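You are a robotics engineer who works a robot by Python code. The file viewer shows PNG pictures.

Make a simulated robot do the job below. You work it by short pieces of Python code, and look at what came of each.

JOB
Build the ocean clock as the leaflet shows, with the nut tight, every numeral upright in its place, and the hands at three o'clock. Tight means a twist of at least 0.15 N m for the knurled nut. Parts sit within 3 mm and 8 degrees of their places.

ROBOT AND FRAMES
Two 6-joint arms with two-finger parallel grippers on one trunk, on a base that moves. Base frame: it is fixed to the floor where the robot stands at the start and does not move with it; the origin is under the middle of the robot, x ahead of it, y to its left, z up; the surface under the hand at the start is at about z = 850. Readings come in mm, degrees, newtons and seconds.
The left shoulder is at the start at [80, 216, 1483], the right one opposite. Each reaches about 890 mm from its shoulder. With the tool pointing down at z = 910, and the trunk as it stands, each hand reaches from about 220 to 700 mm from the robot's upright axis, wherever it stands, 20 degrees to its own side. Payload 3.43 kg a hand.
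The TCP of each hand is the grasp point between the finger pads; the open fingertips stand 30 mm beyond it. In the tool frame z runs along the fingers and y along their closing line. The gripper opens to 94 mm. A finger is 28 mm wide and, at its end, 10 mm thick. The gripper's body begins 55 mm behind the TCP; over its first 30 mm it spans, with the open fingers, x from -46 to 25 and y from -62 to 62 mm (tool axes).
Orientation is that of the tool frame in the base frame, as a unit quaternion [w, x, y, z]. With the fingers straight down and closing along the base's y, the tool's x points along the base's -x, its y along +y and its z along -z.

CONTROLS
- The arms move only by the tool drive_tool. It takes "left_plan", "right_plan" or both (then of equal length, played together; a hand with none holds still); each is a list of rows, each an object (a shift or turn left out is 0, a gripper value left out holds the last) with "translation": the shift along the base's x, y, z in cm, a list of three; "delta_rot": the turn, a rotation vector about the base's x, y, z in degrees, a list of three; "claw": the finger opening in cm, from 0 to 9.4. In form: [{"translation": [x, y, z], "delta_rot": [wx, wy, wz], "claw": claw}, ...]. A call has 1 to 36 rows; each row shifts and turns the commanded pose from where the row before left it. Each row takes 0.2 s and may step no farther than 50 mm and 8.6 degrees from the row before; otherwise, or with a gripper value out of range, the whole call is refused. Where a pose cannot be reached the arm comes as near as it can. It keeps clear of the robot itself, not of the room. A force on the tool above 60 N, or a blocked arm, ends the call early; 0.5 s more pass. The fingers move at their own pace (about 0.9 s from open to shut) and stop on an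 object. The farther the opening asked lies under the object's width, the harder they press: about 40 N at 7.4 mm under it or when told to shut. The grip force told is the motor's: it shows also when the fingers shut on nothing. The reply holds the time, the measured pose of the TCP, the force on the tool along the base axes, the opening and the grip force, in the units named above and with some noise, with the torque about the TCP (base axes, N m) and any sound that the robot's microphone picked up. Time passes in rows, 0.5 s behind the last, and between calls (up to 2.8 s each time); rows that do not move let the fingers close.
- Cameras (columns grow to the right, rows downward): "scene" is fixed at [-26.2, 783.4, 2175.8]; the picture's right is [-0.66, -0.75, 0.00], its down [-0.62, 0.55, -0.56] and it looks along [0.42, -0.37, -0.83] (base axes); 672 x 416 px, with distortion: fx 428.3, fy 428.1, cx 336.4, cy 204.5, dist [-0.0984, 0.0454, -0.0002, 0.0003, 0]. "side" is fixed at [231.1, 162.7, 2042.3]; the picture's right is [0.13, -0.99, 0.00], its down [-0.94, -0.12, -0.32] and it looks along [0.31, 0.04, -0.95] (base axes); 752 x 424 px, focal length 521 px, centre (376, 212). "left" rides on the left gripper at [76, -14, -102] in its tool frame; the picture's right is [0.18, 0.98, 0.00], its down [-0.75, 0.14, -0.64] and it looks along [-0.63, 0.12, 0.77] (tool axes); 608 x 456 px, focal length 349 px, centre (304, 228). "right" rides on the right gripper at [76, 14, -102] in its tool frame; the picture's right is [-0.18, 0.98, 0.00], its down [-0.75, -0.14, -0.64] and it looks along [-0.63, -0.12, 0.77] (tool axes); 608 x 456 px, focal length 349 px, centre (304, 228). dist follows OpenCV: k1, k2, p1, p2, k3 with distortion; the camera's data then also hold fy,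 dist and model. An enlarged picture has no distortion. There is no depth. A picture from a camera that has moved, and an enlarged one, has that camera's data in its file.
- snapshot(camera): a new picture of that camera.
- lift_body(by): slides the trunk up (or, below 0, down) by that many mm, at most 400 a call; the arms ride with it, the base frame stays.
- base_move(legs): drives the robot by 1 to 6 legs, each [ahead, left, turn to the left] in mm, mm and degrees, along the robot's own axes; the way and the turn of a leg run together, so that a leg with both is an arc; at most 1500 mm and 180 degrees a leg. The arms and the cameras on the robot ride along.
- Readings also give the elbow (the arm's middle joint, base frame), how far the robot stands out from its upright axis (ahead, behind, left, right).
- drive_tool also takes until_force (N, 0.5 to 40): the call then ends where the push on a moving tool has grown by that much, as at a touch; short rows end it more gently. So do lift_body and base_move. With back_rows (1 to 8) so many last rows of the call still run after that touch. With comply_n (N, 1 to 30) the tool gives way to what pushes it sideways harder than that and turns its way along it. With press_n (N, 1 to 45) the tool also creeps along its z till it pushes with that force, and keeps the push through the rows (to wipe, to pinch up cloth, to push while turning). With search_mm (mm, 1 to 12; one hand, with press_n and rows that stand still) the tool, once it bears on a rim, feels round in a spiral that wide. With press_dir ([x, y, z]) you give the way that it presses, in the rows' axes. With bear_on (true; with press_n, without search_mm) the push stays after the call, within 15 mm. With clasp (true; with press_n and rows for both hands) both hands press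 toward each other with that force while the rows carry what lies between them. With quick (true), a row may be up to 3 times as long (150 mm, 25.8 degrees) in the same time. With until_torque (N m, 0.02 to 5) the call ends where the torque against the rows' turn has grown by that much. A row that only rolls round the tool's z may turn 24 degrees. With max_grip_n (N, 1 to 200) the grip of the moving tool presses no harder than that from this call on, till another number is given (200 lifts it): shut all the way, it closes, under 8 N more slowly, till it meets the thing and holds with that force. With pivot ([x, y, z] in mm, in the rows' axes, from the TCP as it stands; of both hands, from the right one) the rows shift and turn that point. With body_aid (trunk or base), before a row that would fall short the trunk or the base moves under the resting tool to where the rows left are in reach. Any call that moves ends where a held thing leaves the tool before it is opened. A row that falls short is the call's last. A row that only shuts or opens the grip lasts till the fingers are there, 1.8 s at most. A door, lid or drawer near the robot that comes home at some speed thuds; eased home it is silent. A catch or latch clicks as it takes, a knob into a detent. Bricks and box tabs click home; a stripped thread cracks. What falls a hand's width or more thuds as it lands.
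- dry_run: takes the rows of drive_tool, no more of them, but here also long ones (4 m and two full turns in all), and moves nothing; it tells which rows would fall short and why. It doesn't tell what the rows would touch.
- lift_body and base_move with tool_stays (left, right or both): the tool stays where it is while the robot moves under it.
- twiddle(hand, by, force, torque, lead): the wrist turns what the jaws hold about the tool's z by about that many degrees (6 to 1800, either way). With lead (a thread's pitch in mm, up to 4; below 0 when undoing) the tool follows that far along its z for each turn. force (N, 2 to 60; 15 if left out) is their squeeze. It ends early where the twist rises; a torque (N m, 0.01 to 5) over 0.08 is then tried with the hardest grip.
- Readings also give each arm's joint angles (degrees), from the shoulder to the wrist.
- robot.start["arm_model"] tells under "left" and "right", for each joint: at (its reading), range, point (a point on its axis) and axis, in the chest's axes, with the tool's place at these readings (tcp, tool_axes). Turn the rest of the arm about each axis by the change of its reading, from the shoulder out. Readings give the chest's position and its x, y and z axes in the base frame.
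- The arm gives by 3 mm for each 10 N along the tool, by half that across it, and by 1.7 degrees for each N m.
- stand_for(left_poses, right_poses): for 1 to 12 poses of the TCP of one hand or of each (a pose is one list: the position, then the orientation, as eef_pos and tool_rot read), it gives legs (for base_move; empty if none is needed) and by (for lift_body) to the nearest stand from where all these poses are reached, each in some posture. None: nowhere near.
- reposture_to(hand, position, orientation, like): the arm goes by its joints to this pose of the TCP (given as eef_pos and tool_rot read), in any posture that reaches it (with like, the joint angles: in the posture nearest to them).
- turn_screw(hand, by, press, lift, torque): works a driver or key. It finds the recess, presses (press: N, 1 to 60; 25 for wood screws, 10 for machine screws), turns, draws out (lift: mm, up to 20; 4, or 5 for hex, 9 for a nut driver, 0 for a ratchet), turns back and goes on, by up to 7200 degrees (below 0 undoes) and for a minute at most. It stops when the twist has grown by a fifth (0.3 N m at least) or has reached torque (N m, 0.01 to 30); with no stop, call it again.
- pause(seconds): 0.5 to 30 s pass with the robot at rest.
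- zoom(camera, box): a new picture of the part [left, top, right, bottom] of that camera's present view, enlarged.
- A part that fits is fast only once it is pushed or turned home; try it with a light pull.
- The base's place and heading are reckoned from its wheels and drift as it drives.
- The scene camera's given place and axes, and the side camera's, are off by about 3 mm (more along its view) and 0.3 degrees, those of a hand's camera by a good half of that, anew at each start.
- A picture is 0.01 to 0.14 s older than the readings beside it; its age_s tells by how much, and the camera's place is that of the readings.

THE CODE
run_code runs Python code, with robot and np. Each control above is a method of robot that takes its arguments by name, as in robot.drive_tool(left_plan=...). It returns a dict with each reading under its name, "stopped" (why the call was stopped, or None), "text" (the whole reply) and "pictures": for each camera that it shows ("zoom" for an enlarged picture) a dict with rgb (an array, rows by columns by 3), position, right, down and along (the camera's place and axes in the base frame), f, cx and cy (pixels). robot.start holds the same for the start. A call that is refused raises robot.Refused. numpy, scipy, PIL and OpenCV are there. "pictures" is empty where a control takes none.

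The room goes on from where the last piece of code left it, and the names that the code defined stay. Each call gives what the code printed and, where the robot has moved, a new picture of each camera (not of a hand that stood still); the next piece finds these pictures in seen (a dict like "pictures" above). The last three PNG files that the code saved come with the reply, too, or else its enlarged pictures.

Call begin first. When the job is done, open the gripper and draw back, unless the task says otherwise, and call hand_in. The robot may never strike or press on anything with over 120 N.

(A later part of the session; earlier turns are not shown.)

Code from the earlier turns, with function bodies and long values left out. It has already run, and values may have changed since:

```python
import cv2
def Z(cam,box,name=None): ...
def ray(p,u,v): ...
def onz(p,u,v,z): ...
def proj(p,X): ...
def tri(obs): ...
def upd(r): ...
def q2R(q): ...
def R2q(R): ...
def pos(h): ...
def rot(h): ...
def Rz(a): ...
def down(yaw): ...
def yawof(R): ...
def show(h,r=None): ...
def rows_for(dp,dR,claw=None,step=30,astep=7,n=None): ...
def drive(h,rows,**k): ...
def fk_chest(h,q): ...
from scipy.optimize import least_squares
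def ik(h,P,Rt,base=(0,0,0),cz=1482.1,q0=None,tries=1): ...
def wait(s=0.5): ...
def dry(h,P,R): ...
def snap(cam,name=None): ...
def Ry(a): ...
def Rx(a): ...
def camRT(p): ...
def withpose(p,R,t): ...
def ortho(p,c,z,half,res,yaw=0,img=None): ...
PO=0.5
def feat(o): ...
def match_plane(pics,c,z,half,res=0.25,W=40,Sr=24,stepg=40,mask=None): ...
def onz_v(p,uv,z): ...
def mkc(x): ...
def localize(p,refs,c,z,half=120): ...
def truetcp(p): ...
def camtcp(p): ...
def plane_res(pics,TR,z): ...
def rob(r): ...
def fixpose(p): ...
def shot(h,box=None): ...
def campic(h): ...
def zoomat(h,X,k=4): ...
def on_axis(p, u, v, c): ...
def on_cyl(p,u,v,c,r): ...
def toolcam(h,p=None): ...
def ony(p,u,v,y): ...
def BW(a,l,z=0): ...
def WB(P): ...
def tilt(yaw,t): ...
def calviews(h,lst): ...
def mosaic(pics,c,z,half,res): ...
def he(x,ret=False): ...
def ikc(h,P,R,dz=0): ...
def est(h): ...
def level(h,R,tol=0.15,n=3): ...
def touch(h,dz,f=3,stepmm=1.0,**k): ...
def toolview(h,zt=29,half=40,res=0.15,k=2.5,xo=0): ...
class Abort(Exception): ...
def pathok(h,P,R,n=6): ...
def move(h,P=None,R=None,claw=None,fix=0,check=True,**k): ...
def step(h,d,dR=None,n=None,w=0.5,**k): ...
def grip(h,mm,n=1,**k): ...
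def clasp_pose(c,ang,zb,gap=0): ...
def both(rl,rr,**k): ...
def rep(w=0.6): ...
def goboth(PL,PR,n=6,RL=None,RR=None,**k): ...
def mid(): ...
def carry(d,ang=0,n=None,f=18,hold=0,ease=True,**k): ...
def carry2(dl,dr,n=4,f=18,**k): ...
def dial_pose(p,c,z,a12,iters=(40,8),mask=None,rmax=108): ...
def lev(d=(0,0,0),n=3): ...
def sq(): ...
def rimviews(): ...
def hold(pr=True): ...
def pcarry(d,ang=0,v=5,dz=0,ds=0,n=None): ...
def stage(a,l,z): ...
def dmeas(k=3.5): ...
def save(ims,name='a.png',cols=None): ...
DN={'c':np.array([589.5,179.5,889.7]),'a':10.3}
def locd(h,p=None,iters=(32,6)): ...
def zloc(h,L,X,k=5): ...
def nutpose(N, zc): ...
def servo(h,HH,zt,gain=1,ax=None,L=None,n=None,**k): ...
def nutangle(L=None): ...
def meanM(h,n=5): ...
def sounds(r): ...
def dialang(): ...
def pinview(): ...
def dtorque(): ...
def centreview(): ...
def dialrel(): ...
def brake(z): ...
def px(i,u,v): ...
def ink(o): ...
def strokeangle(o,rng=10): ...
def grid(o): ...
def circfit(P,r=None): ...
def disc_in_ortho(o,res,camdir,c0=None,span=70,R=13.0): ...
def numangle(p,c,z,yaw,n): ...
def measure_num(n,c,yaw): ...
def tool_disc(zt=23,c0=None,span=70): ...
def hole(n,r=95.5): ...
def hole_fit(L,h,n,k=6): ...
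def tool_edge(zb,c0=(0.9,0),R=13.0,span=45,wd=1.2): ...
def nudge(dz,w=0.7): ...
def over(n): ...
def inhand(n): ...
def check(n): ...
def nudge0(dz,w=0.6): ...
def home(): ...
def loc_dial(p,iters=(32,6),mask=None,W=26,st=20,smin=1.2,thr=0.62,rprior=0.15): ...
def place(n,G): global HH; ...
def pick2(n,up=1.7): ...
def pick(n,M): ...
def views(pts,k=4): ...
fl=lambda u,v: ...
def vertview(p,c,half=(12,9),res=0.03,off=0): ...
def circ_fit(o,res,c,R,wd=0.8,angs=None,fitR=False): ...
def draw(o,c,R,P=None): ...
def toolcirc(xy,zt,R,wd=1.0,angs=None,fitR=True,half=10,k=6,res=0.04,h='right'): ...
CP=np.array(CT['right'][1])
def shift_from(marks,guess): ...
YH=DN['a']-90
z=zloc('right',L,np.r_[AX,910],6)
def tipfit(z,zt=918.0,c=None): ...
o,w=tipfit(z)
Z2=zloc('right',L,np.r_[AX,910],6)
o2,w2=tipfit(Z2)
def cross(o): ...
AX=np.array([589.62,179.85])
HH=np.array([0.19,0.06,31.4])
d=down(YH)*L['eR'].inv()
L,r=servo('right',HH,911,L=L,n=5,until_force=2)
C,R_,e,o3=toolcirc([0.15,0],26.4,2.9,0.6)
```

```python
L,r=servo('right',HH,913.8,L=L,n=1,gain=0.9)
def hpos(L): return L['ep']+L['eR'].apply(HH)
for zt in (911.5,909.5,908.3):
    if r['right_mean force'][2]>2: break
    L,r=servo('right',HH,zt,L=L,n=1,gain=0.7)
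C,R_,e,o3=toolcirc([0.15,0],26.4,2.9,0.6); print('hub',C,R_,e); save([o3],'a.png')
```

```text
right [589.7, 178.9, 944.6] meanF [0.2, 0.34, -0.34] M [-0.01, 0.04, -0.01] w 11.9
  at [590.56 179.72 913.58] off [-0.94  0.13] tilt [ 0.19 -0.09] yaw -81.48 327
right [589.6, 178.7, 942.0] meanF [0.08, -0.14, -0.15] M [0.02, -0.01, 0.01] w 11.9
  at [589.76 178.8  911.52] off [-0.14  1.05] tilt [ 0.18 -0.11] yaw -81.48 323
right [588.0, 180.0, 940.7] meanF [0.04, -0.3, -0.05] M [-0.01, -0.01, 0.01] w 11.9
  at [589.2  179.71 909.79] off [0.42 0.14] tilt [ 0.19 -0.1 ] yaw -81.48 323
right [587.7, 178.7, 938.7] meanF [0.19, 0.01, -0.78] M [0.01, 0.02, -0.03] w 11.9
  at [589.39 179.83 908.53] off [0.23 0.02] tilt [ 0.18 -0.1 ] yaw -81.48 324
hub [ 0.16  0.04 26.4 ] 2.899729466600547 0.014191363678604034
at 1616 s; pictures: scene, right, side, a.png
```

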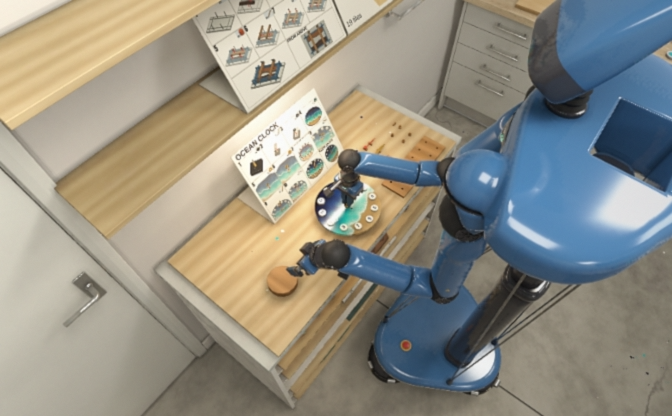

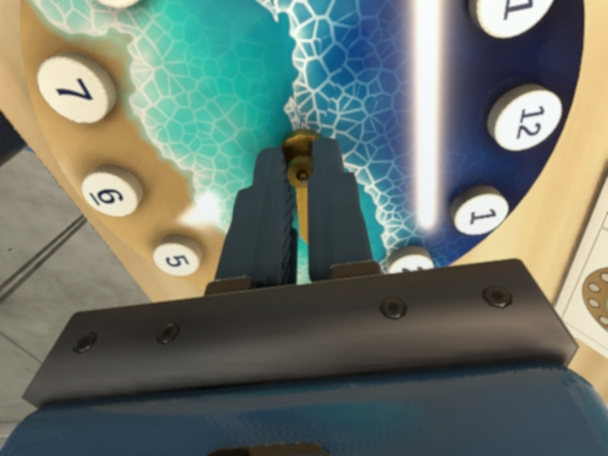

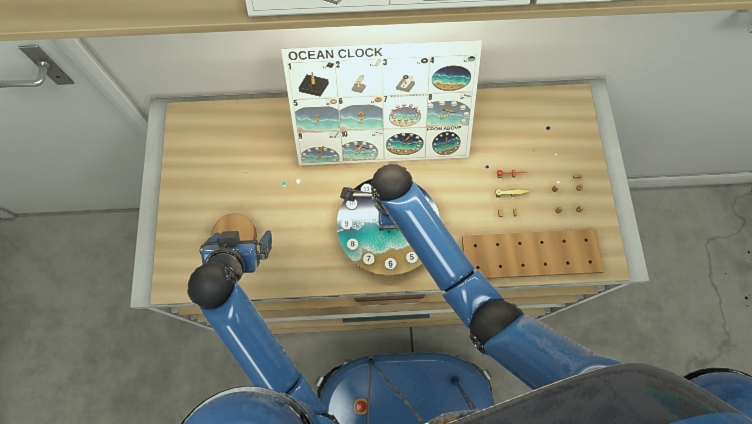

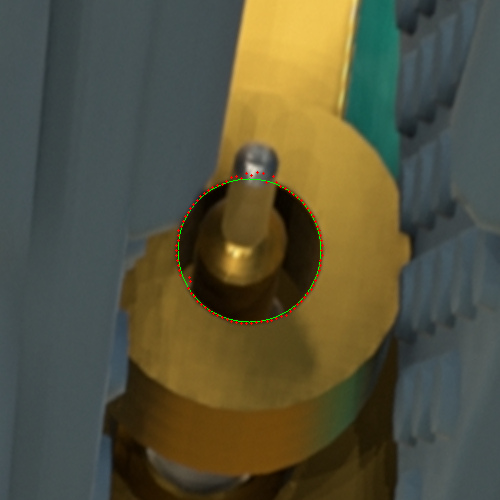

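```python
def press(fmax=4,n=10,dz=1.0,gain=0.2):
    global L
    snap=False
    for i in range(n):
        off=AX-hpos(L)[:2]
        r=drive('right',rows_for(np.r_[off*gain,-dz],None,n=1)); s=sounds(r); r=wait(0.6); s+=sounds(r); L=locd('right')
        print(hpos(L),'off',AX-hpos(L)[:2],r['right_mean force'],r['right_moment'],s,'tilt',np.round(L['eR'].apply([0,0,1])[:2]*57.3,2),'yaw %.2f'%yawof(L['eR']))
        snap=snap or any('snap' in x for x in s)
        if r['right_mean force'][2]>fmax or (snap and r['right_mean force'][2]>1.5): break
    return snap,r
snap,r=press(3.5)
C,R_,e,o3=toolcirc([0.15,0],26.4,2.9,0.6); print('hub',C,R_,e); save([o3],'a.png')
```

```text
[589.55 179.91 907.21] off [ 0.07 -0.06] [0.01, 0.2, 0.22] [-0.02, 0.0, 0.02] [] tilt [ 0.19 -0.11] yaw -81.47
[589.69 179.96 906.86] off [-0.07 -0.11] [-0.05, 0.22, -0.03] [-0.02, 0.04, 0.01] [] tilt [ 0.19 -0.11] yaw -81.47
[589.47 180.04 905.71] off [ 0.15 -0.19] [1.12, -2.1, 0.54] [-0.09, -0.06, -0.03] [] tilt [ 0.25 -0.2 ] yaw -81.49
[589.6  180.01 904.46] off [ 0.02 -0.16] [0.25, -0.44, 0.08] [-0.04, -0.01, 0.01] [] tilt [ 0.21 -0.12] yaw -81.47
[589.73 180.   903.13] off [-0.11 -0.15] [0.05, -0.1, -0.38] [-0.04, 0.01, 0.01] [] tilt [ 0.18 -0.1 ] yaw -81.47
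[589.9  179.95 902.51] off [-0.28 -0.1 ] [-0.22, -0.26, 0.0] [-0.03, 0.03, -0.04] [] tilt [ 0.2 -0.1] yaw -81.47
[589.77 180.   901.5 ] off [-0.15 -0.15] [0.09, -0.48, -0.2] [0.01, 0.0, 0.04] [] tilt [ 0.19 -0.11] yaw -81.47
[589.68 179.82 900.52] off [-0.06  0.03] [0.26, -0.11, -0.29] [0.02, 0.0, 0.02] [] tilt [ 0.2  -0.09] yaw -81.47
[589.38 179.8  899.95] off [0.24 0.05] [1.12, -0.2, 0.16] [-0.01, 0.0, -0.01] [] tilt [ 0.2  -0.14] yaw -81.47
[589.48 179.83 900.  ] off [0.14 0.02] [0.11, -0.44, 2.79] [0.01, 0.03, 0.02] ['heard: snap'] tilt [ 0.15 -0.09] yaw -81.47
hub [ 0.13  0.04 26.4 ] 2.8993747743508598 0.01947174252349555
at 1626 s; pictures: scene, right, side, a.png
```

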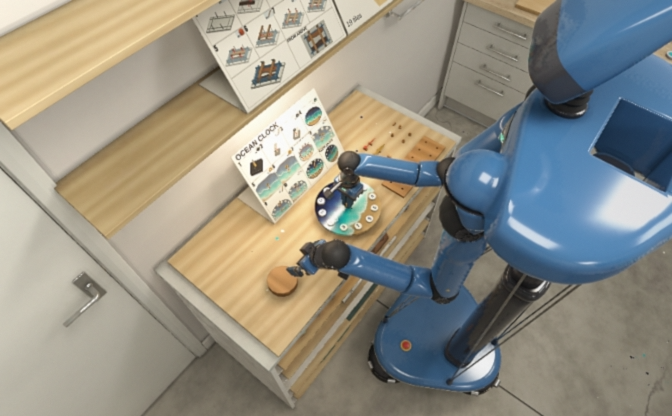

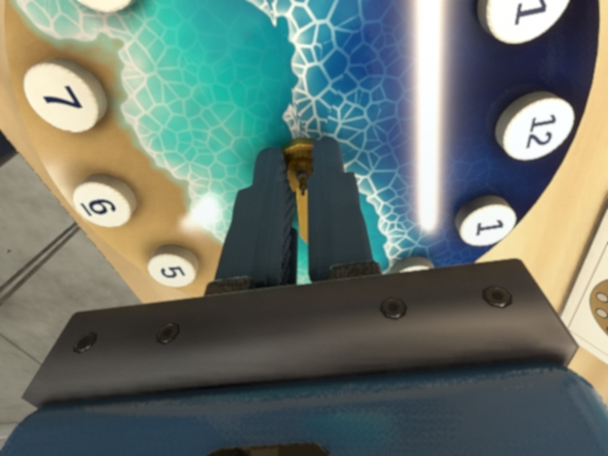

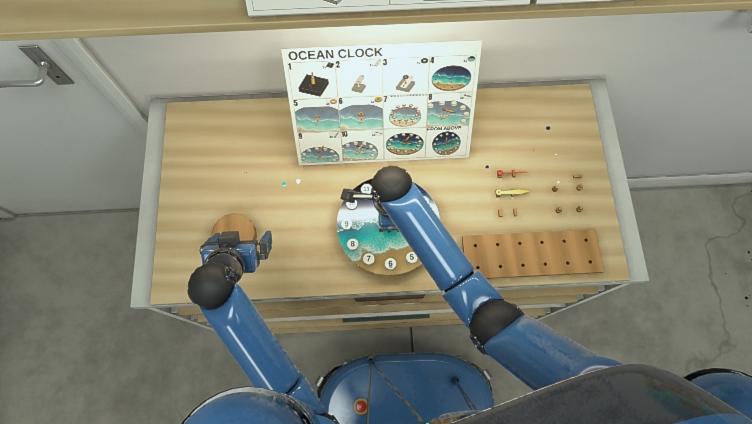

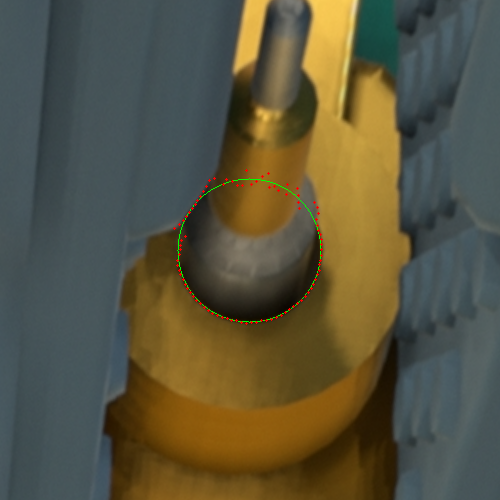

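```python
nudge(-0.8); nudge(1.6); r,s,L=nudge(0.8)
if r['right_mean force'][2]>-1.2: r,s,L=nudge(0.6)
nudge(-1.0)
```

```text
-0.8 [589.48 179.85 899.99] [0.8, -1.97, 5.25] [-0.04, 0.0, 0.01] [] tilt [ 0.25 -0.15] yaw -81.50
1.6 [589.53 179.81 900.83] [1.62, -2.71, 2.81] [-0.04, -0.04, 0.06] [] tilt [ 0.25 -0.19] yaw -81.50
0.8 [589.59 179.77 901.65] [1.48, -2.51, 2.41] [-0.08, 0.02, -0.01] [] tilt [ 0.25 -0.19] yaw -81.50
0.6 [589.65 179.74 902.49] [1.18, -2.51, 2.48] [-0.06, -0.03, 0.01] [] tilt [ 0.27 -0.19] yaw -81.50
-1.0 [589.66 179.75 902.49] [-0.29, -1.48, 4.95] [-0.01, 0.02, -0.03] [] tilt [ 0.23 -0.11] yaw -81.48
at 1632 s; pictures: scene, side
```

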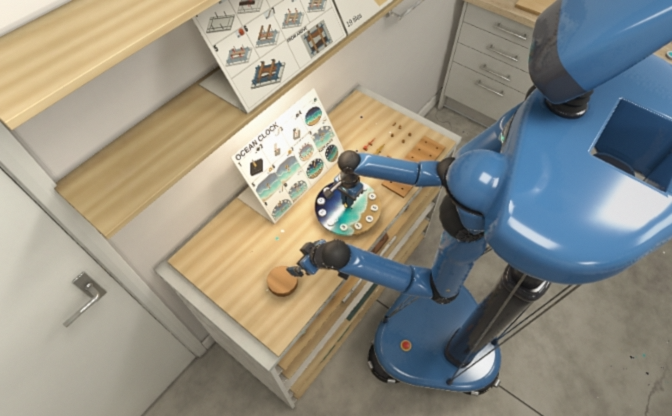

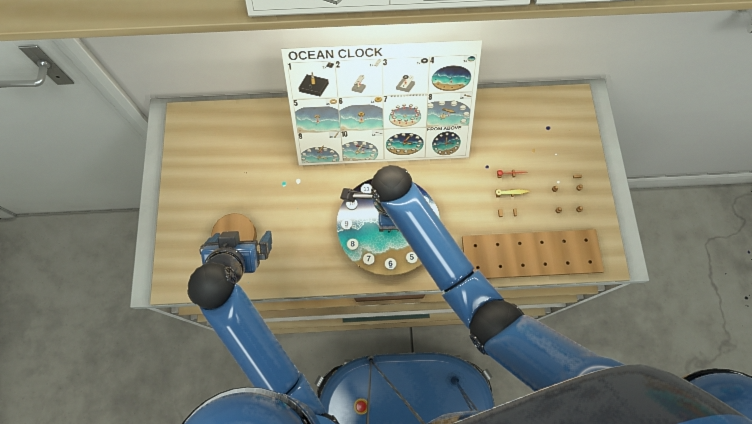

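```python
C,R_,e,o4=toolcirc([0.15,0],26.4,2.9,0.6,angs=np.arange(0,181,4)); print('hub',C,R_,e)
r=wait(1.0); print(r['right_mean force'],r['right_gripper_width'],r['right_finger_force']); L=locd('right'); print(hpos(L))
save([o3,o4],'a.png')
```

```text
hub [-0.08  0.08 26.4 ] 2.9548808266733624 0.028166398657287175
[-0.6, -1.15, 5.19] 11.9 18.6
[589.67 179.76 902.48]
at 1633 s; pictures: scene, side, a.png
```

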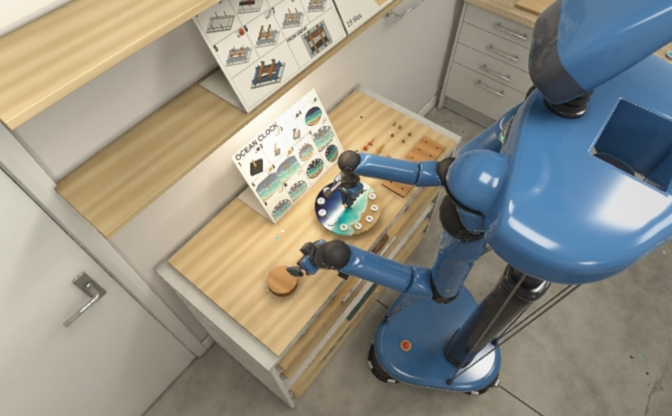

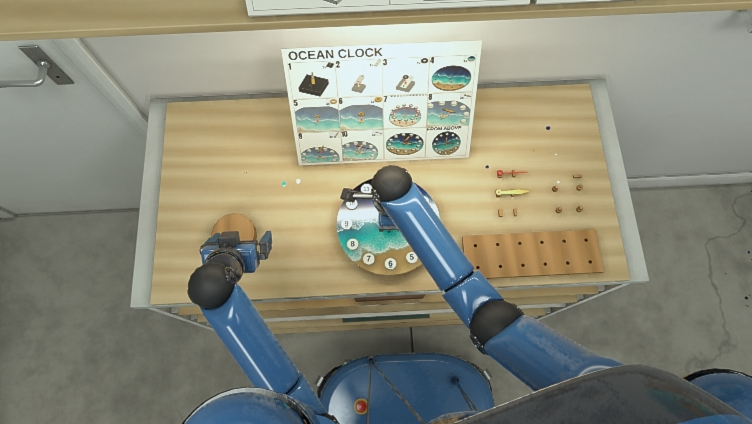

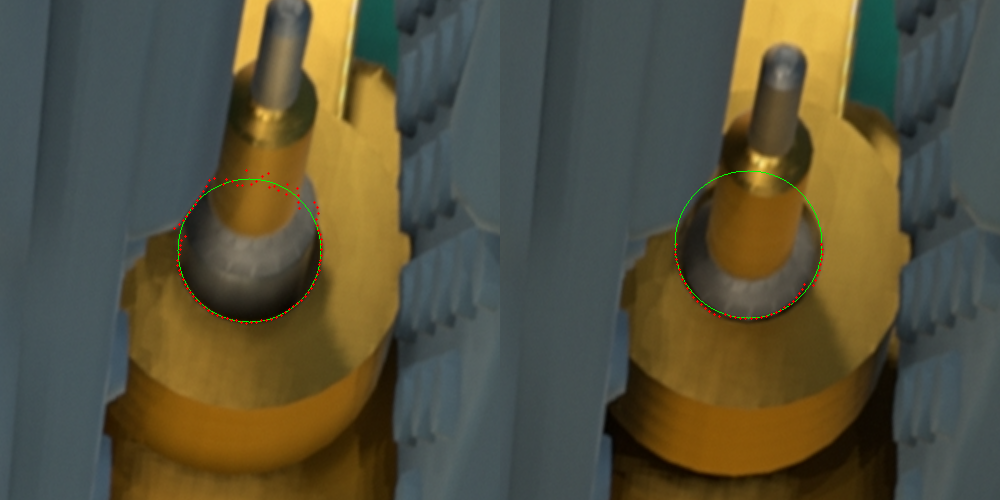

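```python
for d in (1.2,0.8,0.8,0.6):
    r,s,L=nudge(d)
    if r['right_mean force'][2]<-1.5: break
```

```text
1.2 [589.68 179.76 902.59] [-0.15, -0.91, 3.21] [-0.07, 0.01, 0.0] [] tilt [ 0.21 -0.1 ] yaw -81.47
0.8 [589.69 179.76 902.7 ] [-0.31, -0.62, 0.97] [0.0, 0.0, -0.02] [] tilt [ 0.18 -0.11] yaw -81.47
0.8 [589.67 179.77 902.71] [0.98, -1.51, -1.74] [-0.02, -0.03, 0.0] [] tilt [ 0.2  -0.18] yaw -81.51
at 1636 s; pictures: scene, side
```

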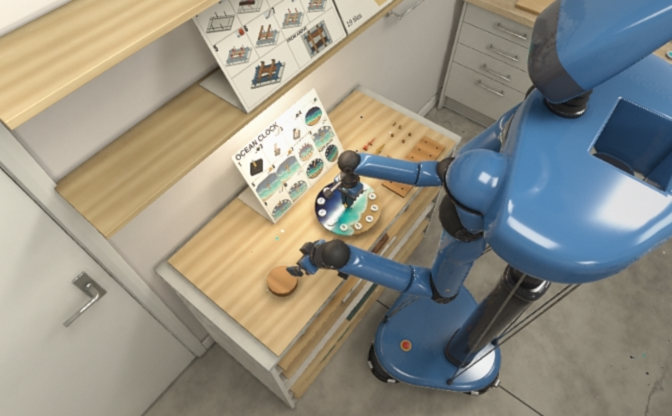

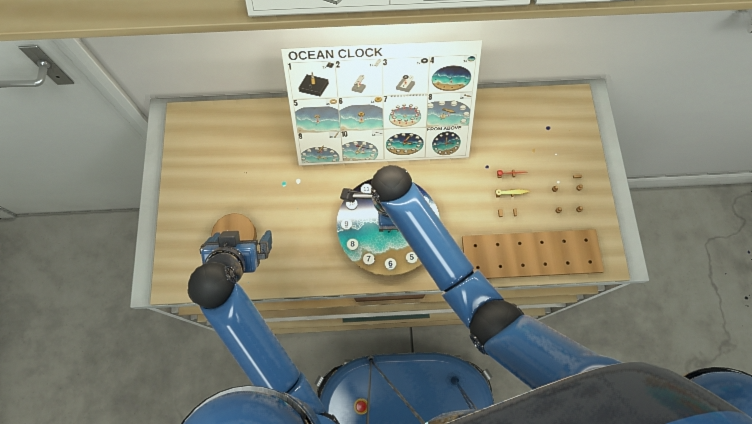

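```python
nudge(-0.6); grip('right',26); step('right',[0,0,14],n=3); step('right',[0,0,20],n=3); grip('right',50)
L=locd('right'); z=zloc('right',L,np.r_[AX+Rz(YH).apply([25,0,0])[:2],904],2.5)
o,w=ortho(z,AX,904,(70,40),0.1,yaw=DN['a']); n=o.shape; o=o.copy(); cv2.line(o,(0,n[0]//2),(n[1],n[0]//2),(255,0,0),1); cv2.line(o,(n[1]//2,0),(n[1]//2,n[0]),(255,0,0),1)
save([o],'a.png')
```

```text
-0.6 [589.71 179.79 902.7 ] [-1.53, -2.12, 0.74] [-0.06, 0.04, 0.02] [] tilt [ 0.13 -0.18] yaw -81.50
grip right 26.1 0.1 [-0.16, -0.12, -0.06] [0.0, -0.01, 0.01]
right [587.8, 179.3, 948.0] meanF [0.11, 0.16, 0.29] M [0.01, 0.0, 0.01] w 26.1
right [588.6, 181.0, 966.7] meanF [0.09, 0.3, -0.13] M [-0.01, -0.02, 0.0] w 26.1
grip right 50.0 0.2 [-0.02, -0.33, -0.14] [0.0, 0.0, -0.02]
at 1643 s; pictures: scene, right, side, a.png
```

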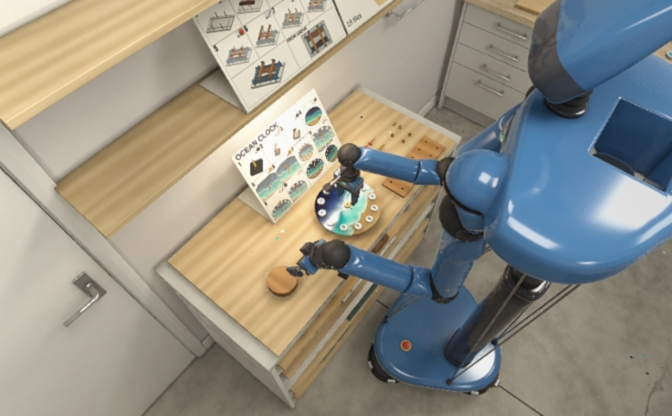

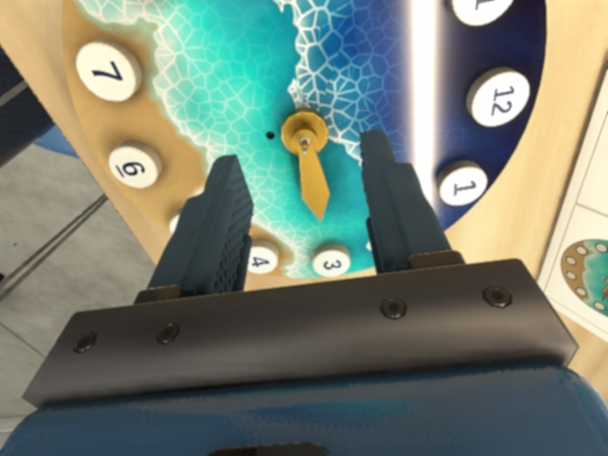

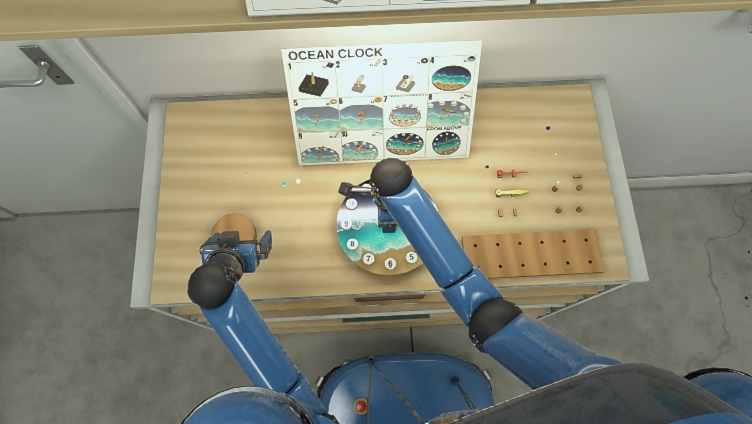

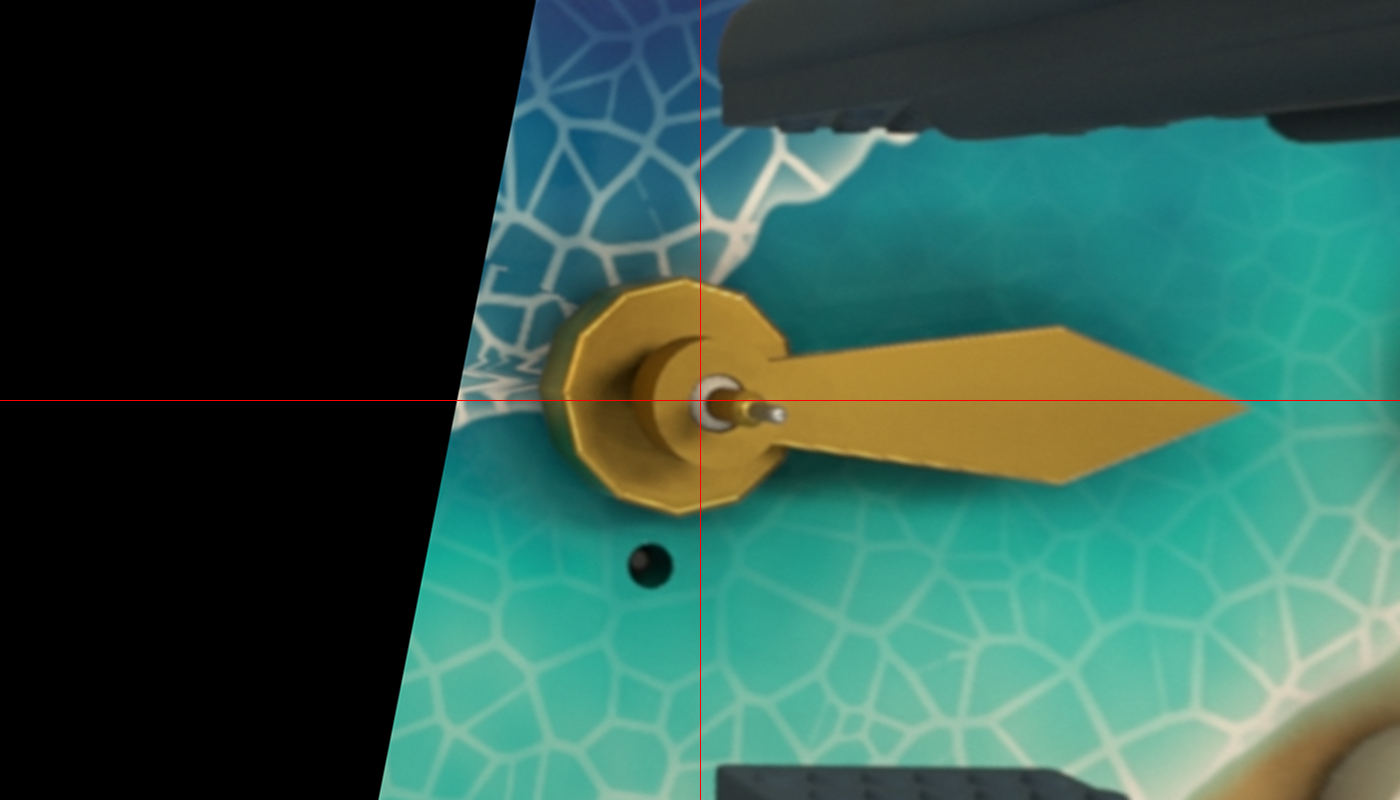

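```python
Hm=np.array([706.8,-73.4,876.3])
move('right',np.r_[Hm[:2],968],down(-79.4),claw=26,verbose=False)
move('right',np.r_[Hm[:2],925],down(-79.4)); level('right',down(-79.4)); wait(0.5)
p=zoomat('right',Hm,6); o,w=ortho(p,Hm,Hm[2],12,0.04,yaw=-79.4)
c,R_,e,P=circ_fit(o,0.04,[300,300],2.0,wd=1.6,fitR=True); Hm2=w(*c); print(Hm2,R_,e,p['ep'])
cm=Hm+Rz(-79.4).apply([38,0,0]); p2=zoomat('right',cm,2.5); o2,w2=ortho(p2,cm,872.8,(20,50),0.1,yaw=-79.4)
save([draw(o,c,R_/0.04,P),o2],'a.png')
```

```text
right t 1648.1 pos [707.4, -72.9, 926.6] yaw -79.29 z [-0.003, 0.005, -1.0] F [-0.2, 0.6, 0.7] M [-0.01, 0.0, 0.01] w 26.1 ff 0.1 J [0.0, 22.9, 0.0, 75.0, 0.3, -98.0, 89.1] stop None
[706.71 -73.33 876.3 ] 2.007753372790335 0.008033287492986716 [706.83 -73.3  926.13]
at 1652 s; pictures: scene, right, side, a.png
```

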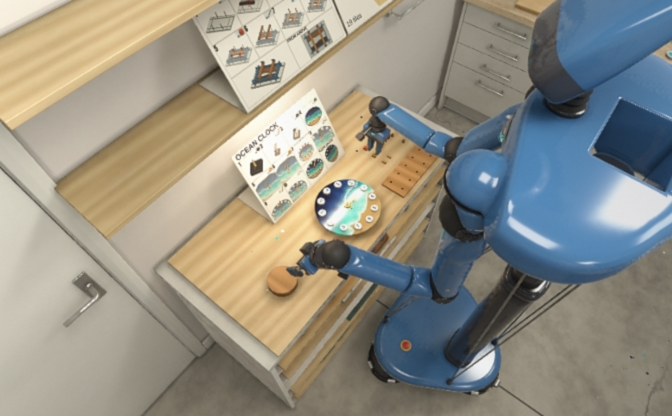

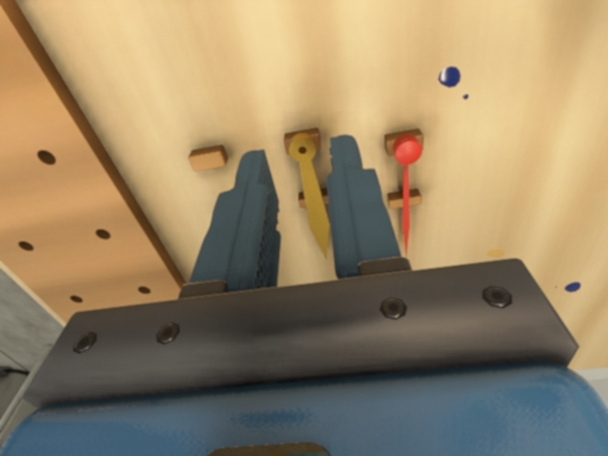

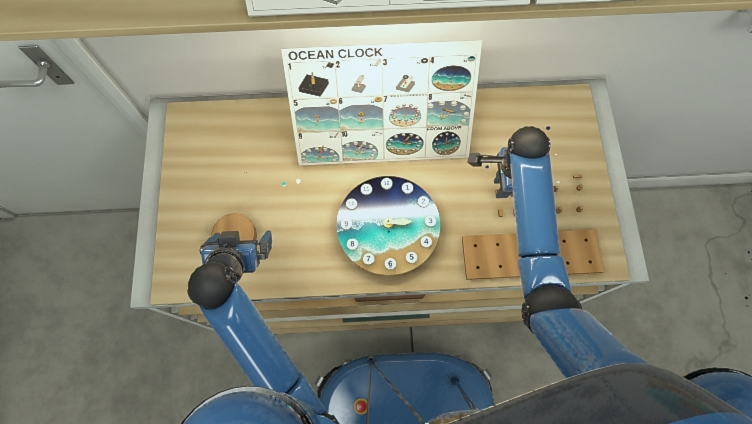

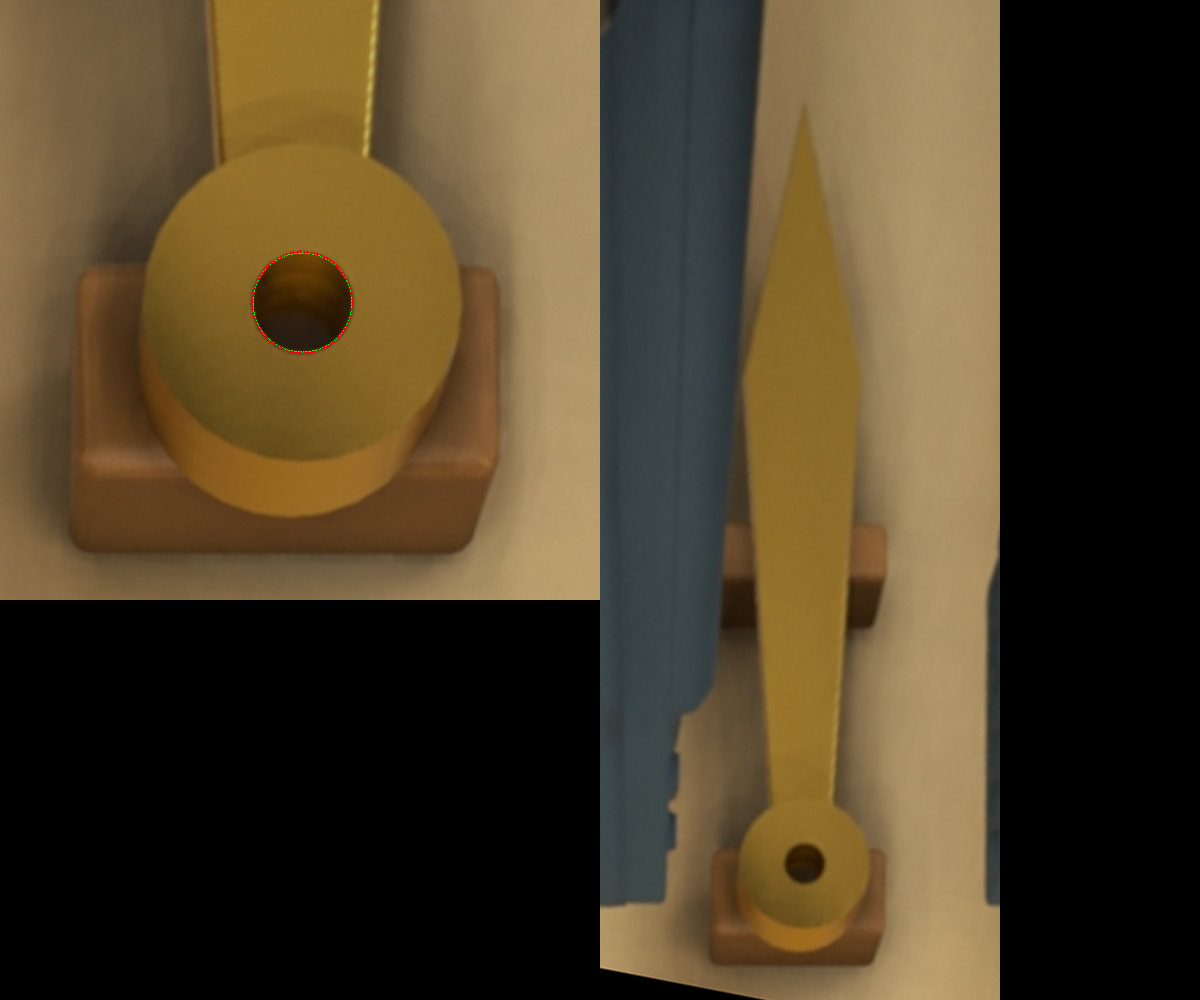

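```python
ps=shot('right'); W1=onz(ps,103,234,872.4); W2=onz(ps,449.5,76.5,862.5); print(W1,W2)
step('right',np.r_[Hm2[:2],912]-p['ep'],down(-79.6)*p['eR'].inv(),n=4)
grip('right',4,max_grip_n=20)
s=touch('right',9,f=1.5,stepmm=0.7); assert s
def take_marks(Ws,Rs,ztop):
    ep,eR=est('right'); out=[]; ims=[]
    for W,R in zip(Ws,Rs):
        q=eR.inv().apply(W-ep); zt=31+ztop-W[2]
        q=CP+(q-CP)*(zt-CP[2])/(q[2]-CP[2])
        C,Rr,e,o=toolcirc(q[:2],zt,R,2.0); C,Rr,e,o=toolcirc(C[:2],zt,Rr,0.8); print('mark',C,Rr,e); out.append((C,Rr)); ims.append(o)
    return out,ims
marks,ims=take_marks([W1,W2],[4.2,4.2],876.4)
step('right',[0,0,2],n=1); grip('right',24)
cur,e=shift_from(marks,[0,0,-2]); print(cur,e)
C,R_,e,o3=toolcirc([0,0],31-cur[2],2.0,1.6); hub0=C+cur; print('hub',C,R_,e,hub0)
save(ims+[o3],'a.png')
```

```text
[ 589.2 -128.4  872.4] [773.16 -44.3  862.5 ]
right [706.9, -73.4, 913.0] meanF [0.06, -0.02, 0.32] M [0.01, 0.03, -0.05] w 26.1
grip right 10.6 0.0 [-0.04, -0.26, -0.09] [0.01, 0.0, 0.0]
touch: stopped in row 10 (right hand): the force on the tool changed by as much as was asked; the commanded pose now lies on the row's line, as far along as the tool got | pos [708.4, -74.3, 906.0] meanF [0.28, 0.29, 0.64] M [-0.01, -0.04, 0.0]
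mark [ -33.21 -127.37   35.  ] 4.242396921838104 0.020977336885810587
mark [16.69 70.28 44.9 ] 4.252466209269462 0.14062320162537503
right [707.1, -74.2, 906.8] meanF [0.1, -0.26, 0.08] M [0.01, -0.02, 0.02] w 3.8
grip right 23.8 0.1 [-0.19, -0.09, 0.18] [0.0, -0.02, -0.01]
[-0.11 -0.04 -1.58] 0.2876362770907012
hub [ 0.34 -0.41 32.58] 2.0222219873685 0.008686073567724294 [ 0.23 -0.45 31.  ]
at 1661 s; pictures: scene, right, side, a.png
```

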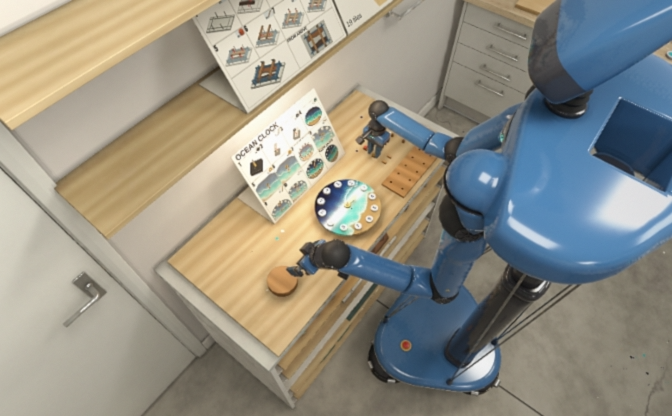

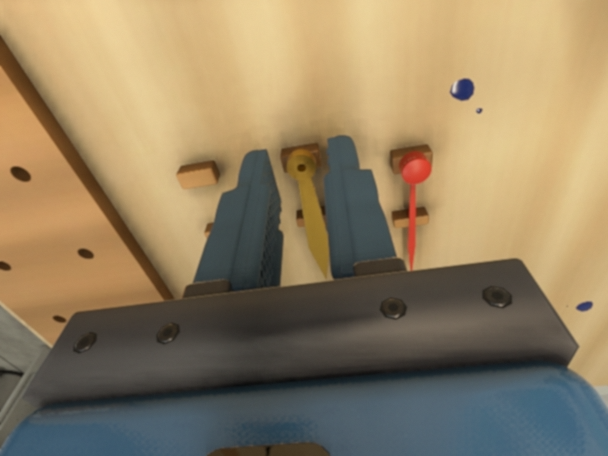

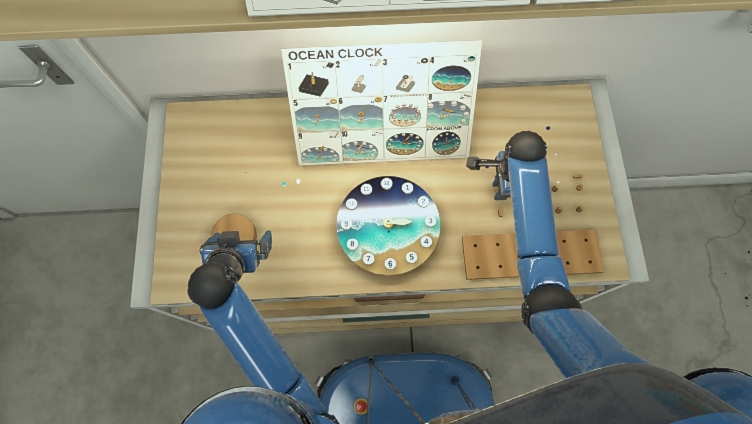

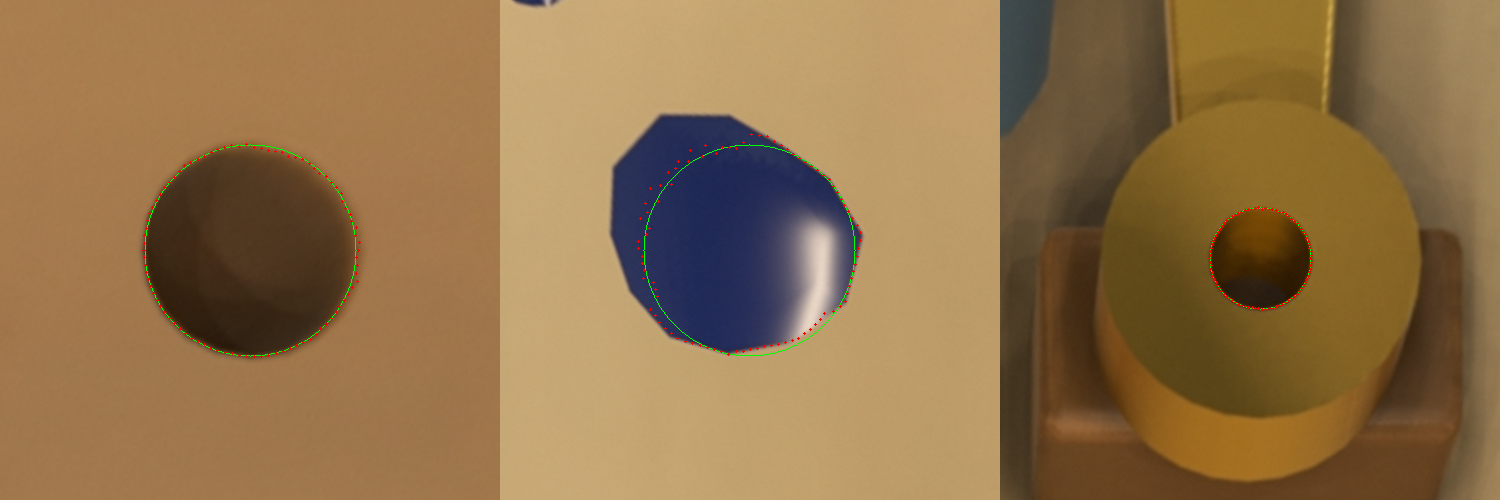

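```python
def blobc(o):
    m=((o[...,2].astype(int)-o[...,0])>15).astype(np.uint8); nl,lab,st,ce=cv2.connectedComponentsWithStats(m); k=1+np.argmax(st[1:,4])
    hull=cv2.convexHull(np.argwhere(lab==k)[:,::-1].astype(np.int32)); Mo=cv2.moments(hull); return np.array([Mo['m10'],Mo['m01']])/Mo['m00']
def toolpatch(xy,zt,half=10,k=6,res=0.04,h='right'):
    p=zoomat(h,pos(h)+rot(h).apply([xy[0],xy[1],zt]),k); t=toolcam(h,p)
    n=int(2*half/res); U,V=np.meshgrid(np.arange(n),np.arange(n))
    w=lambda u,v:np.stack(np.broadcast_arrays((np.asarray(v,float)-n/2)*res+xy[0],-(np.asarray(u,float)-n/2)*res+xy[1],zt*1.0),-1)
    uv=(proj(t,w(U,V))-PO).astype(np.float32); return cv2.remap(p['rgb'],uv[...,0],uv[...,1],cv2.INTER_CUBIC),w
g=np.argwhere((ims[1]==[0,255,0]).all(2))[:,::-1]; gc=(g.min(0)+g.max(0))/2; bc=blobc(ims[1]); print(gc,bc)
X=marks[1][0]+np.array([(bc[1]-gc[1])*0.04,-(bc[0]-gc[0])*0.04,0]); marks[1]=(X,None)
def shift_from(marks,guess):
    d=np.array(guess,float); obs=[]
    for X,R in marks:
        q=X-d
        if R is None: o,w=toolpatch(q[:2],q[2]); C=w(*blobc(o))
        else: C,_,e,_o=toolcirc(q[:2],q[2],R,1.5)
        obs.append(C)
    f=lambda x:np.concatenate([((X-x-CP)/(X-x-CP)[2]-(C-CP)/(C-CP)[2])[:2]*133 for (X,R),C in zip(marks,obs)])
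    s=least_squares(f,d); return s.x,np.abs(s.fun).max()
cur,e=shift_from(marks,[0,0,-1.6]); print(cur,e)
C,R_,e,o3=toolcirc([0.3,-0.4],31-cur[2],2.0,1.0); hub0=C+cur; print('hub',C,R_,e,hub0)
goal=np.array([hub0[0]-0.5,hub0[1],3.9])
for i in range(3):
    d=goal-cur
    if i and abs(d[2])<0.5 and abs(d[1])<0.6 and abs(d[0])<1.2: break
    step('right',rot('right').apply(d*(1 if i==0 else 0.7)),n=4 if i==0 else 1,**({'until_force':2.5} if i==0 else {}))
    cur,e=shift_from(marks,goal); print(cur,e,'hub in tool',hub0-cur)
```

```text
[249. 250.] [228.12 233.37]
[ 0.01  0.52 -2.05] 0.005041462414136388
hub [ 0.07 -0.46 33.05] 2.028946828737467 0.00847771098477395 [ 0.07  0.06 31.  ]
right [707.6, -73.1, 901.8] meanF [0.11, -0.49, -0.15] M [0.0, -0.02, 0.02] w 23.8
[ 0.21 -0.36  4.25] 0.02080781251418451 hub in tool [-0.14  0.42 26.75]
at 1663 s; pictures: scene, right, side, 2429_zoom.png, 2432_zoom.png, 2433_zoom.png
```

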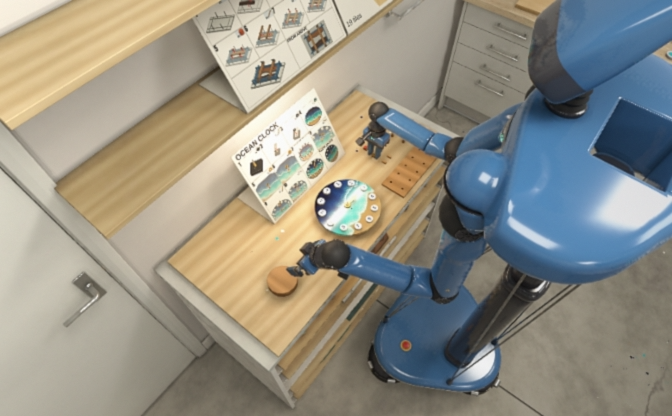

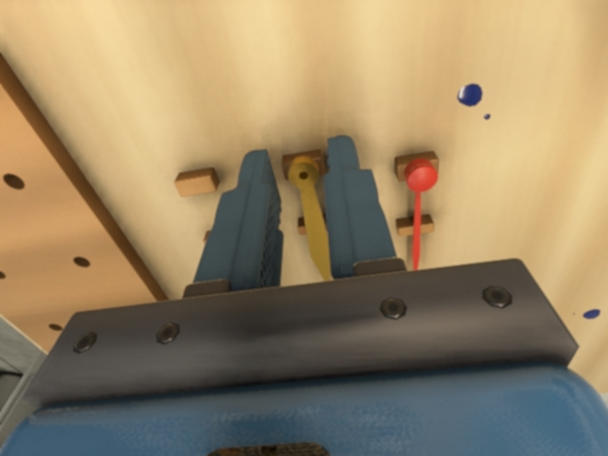

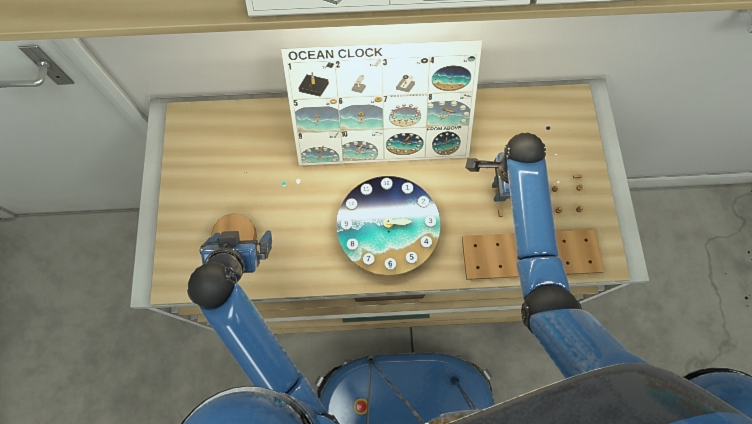

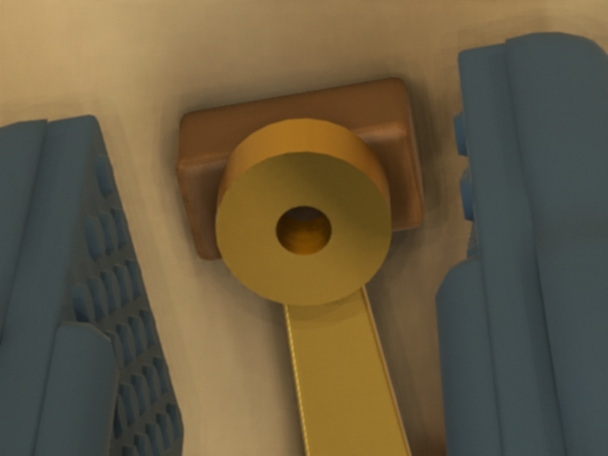

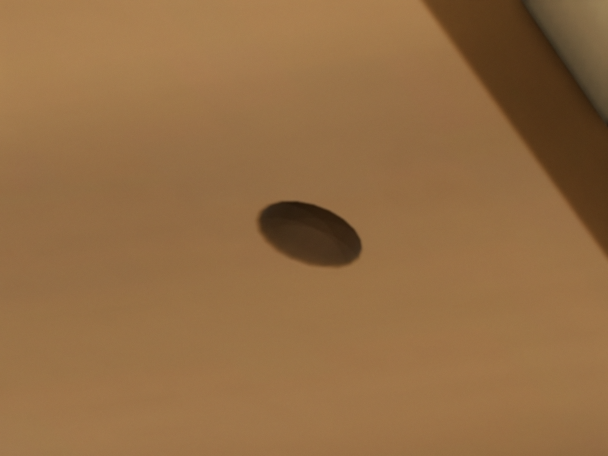

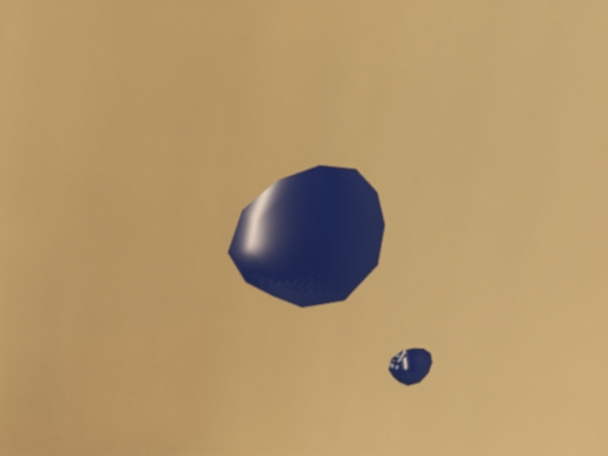

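```python
r=grip('right',0,max_grip_n=20,n=2)
cur,e=shift_from(marks,cur); print(cur,e,'hub in tool',hub0-cur); zt_m=31-cur[2]
p1,o1,w1=toolview('right',zt_m+3.6,half=46,res=0.12,k=2.5,xo=-36)
assert 10<r['right_gripper_width']<13.5
Ca,R_,e,o3=toolcirc([0,0],zt_m,2.0,1.0); print('hub',Ca,R_,e)
step('right',[0,0,8],n=4)
p2,o2,w2=toolview('right',zt_m+3.6,half=46,res=0.12,k=2.5,xo=-36)
C,R_,e,o3=toolcirc([0,0],zt_m,2.0,1.0); print('hub',C,R_,e)
save([o1[:,230:530],o2[:,230:530],o3],'a.png',cols=3)
```

```text
grip right 12.4 15.2 [-0.27, 0.0, -0.18] [0.01, 0.02, -0.02]
[-0.15 -0.08  3.24] 0.1064449712007427 hub in tool [ 0.22  0.14 27.76]
hub [-0.23 -0.07 27.76] 2.0536586336002536 0.010584677221517182
right [707.9, -73.4, 910.0] meanF [0.06, -0.16, -0.25] M [-0.01, 0.01, -0.01] w 12.2
hub [-0.21 -0.06 27.76] 2.0666149644014933 0.01508018565097828
at 1667 s; pictures: scene, right, side, a.png
```

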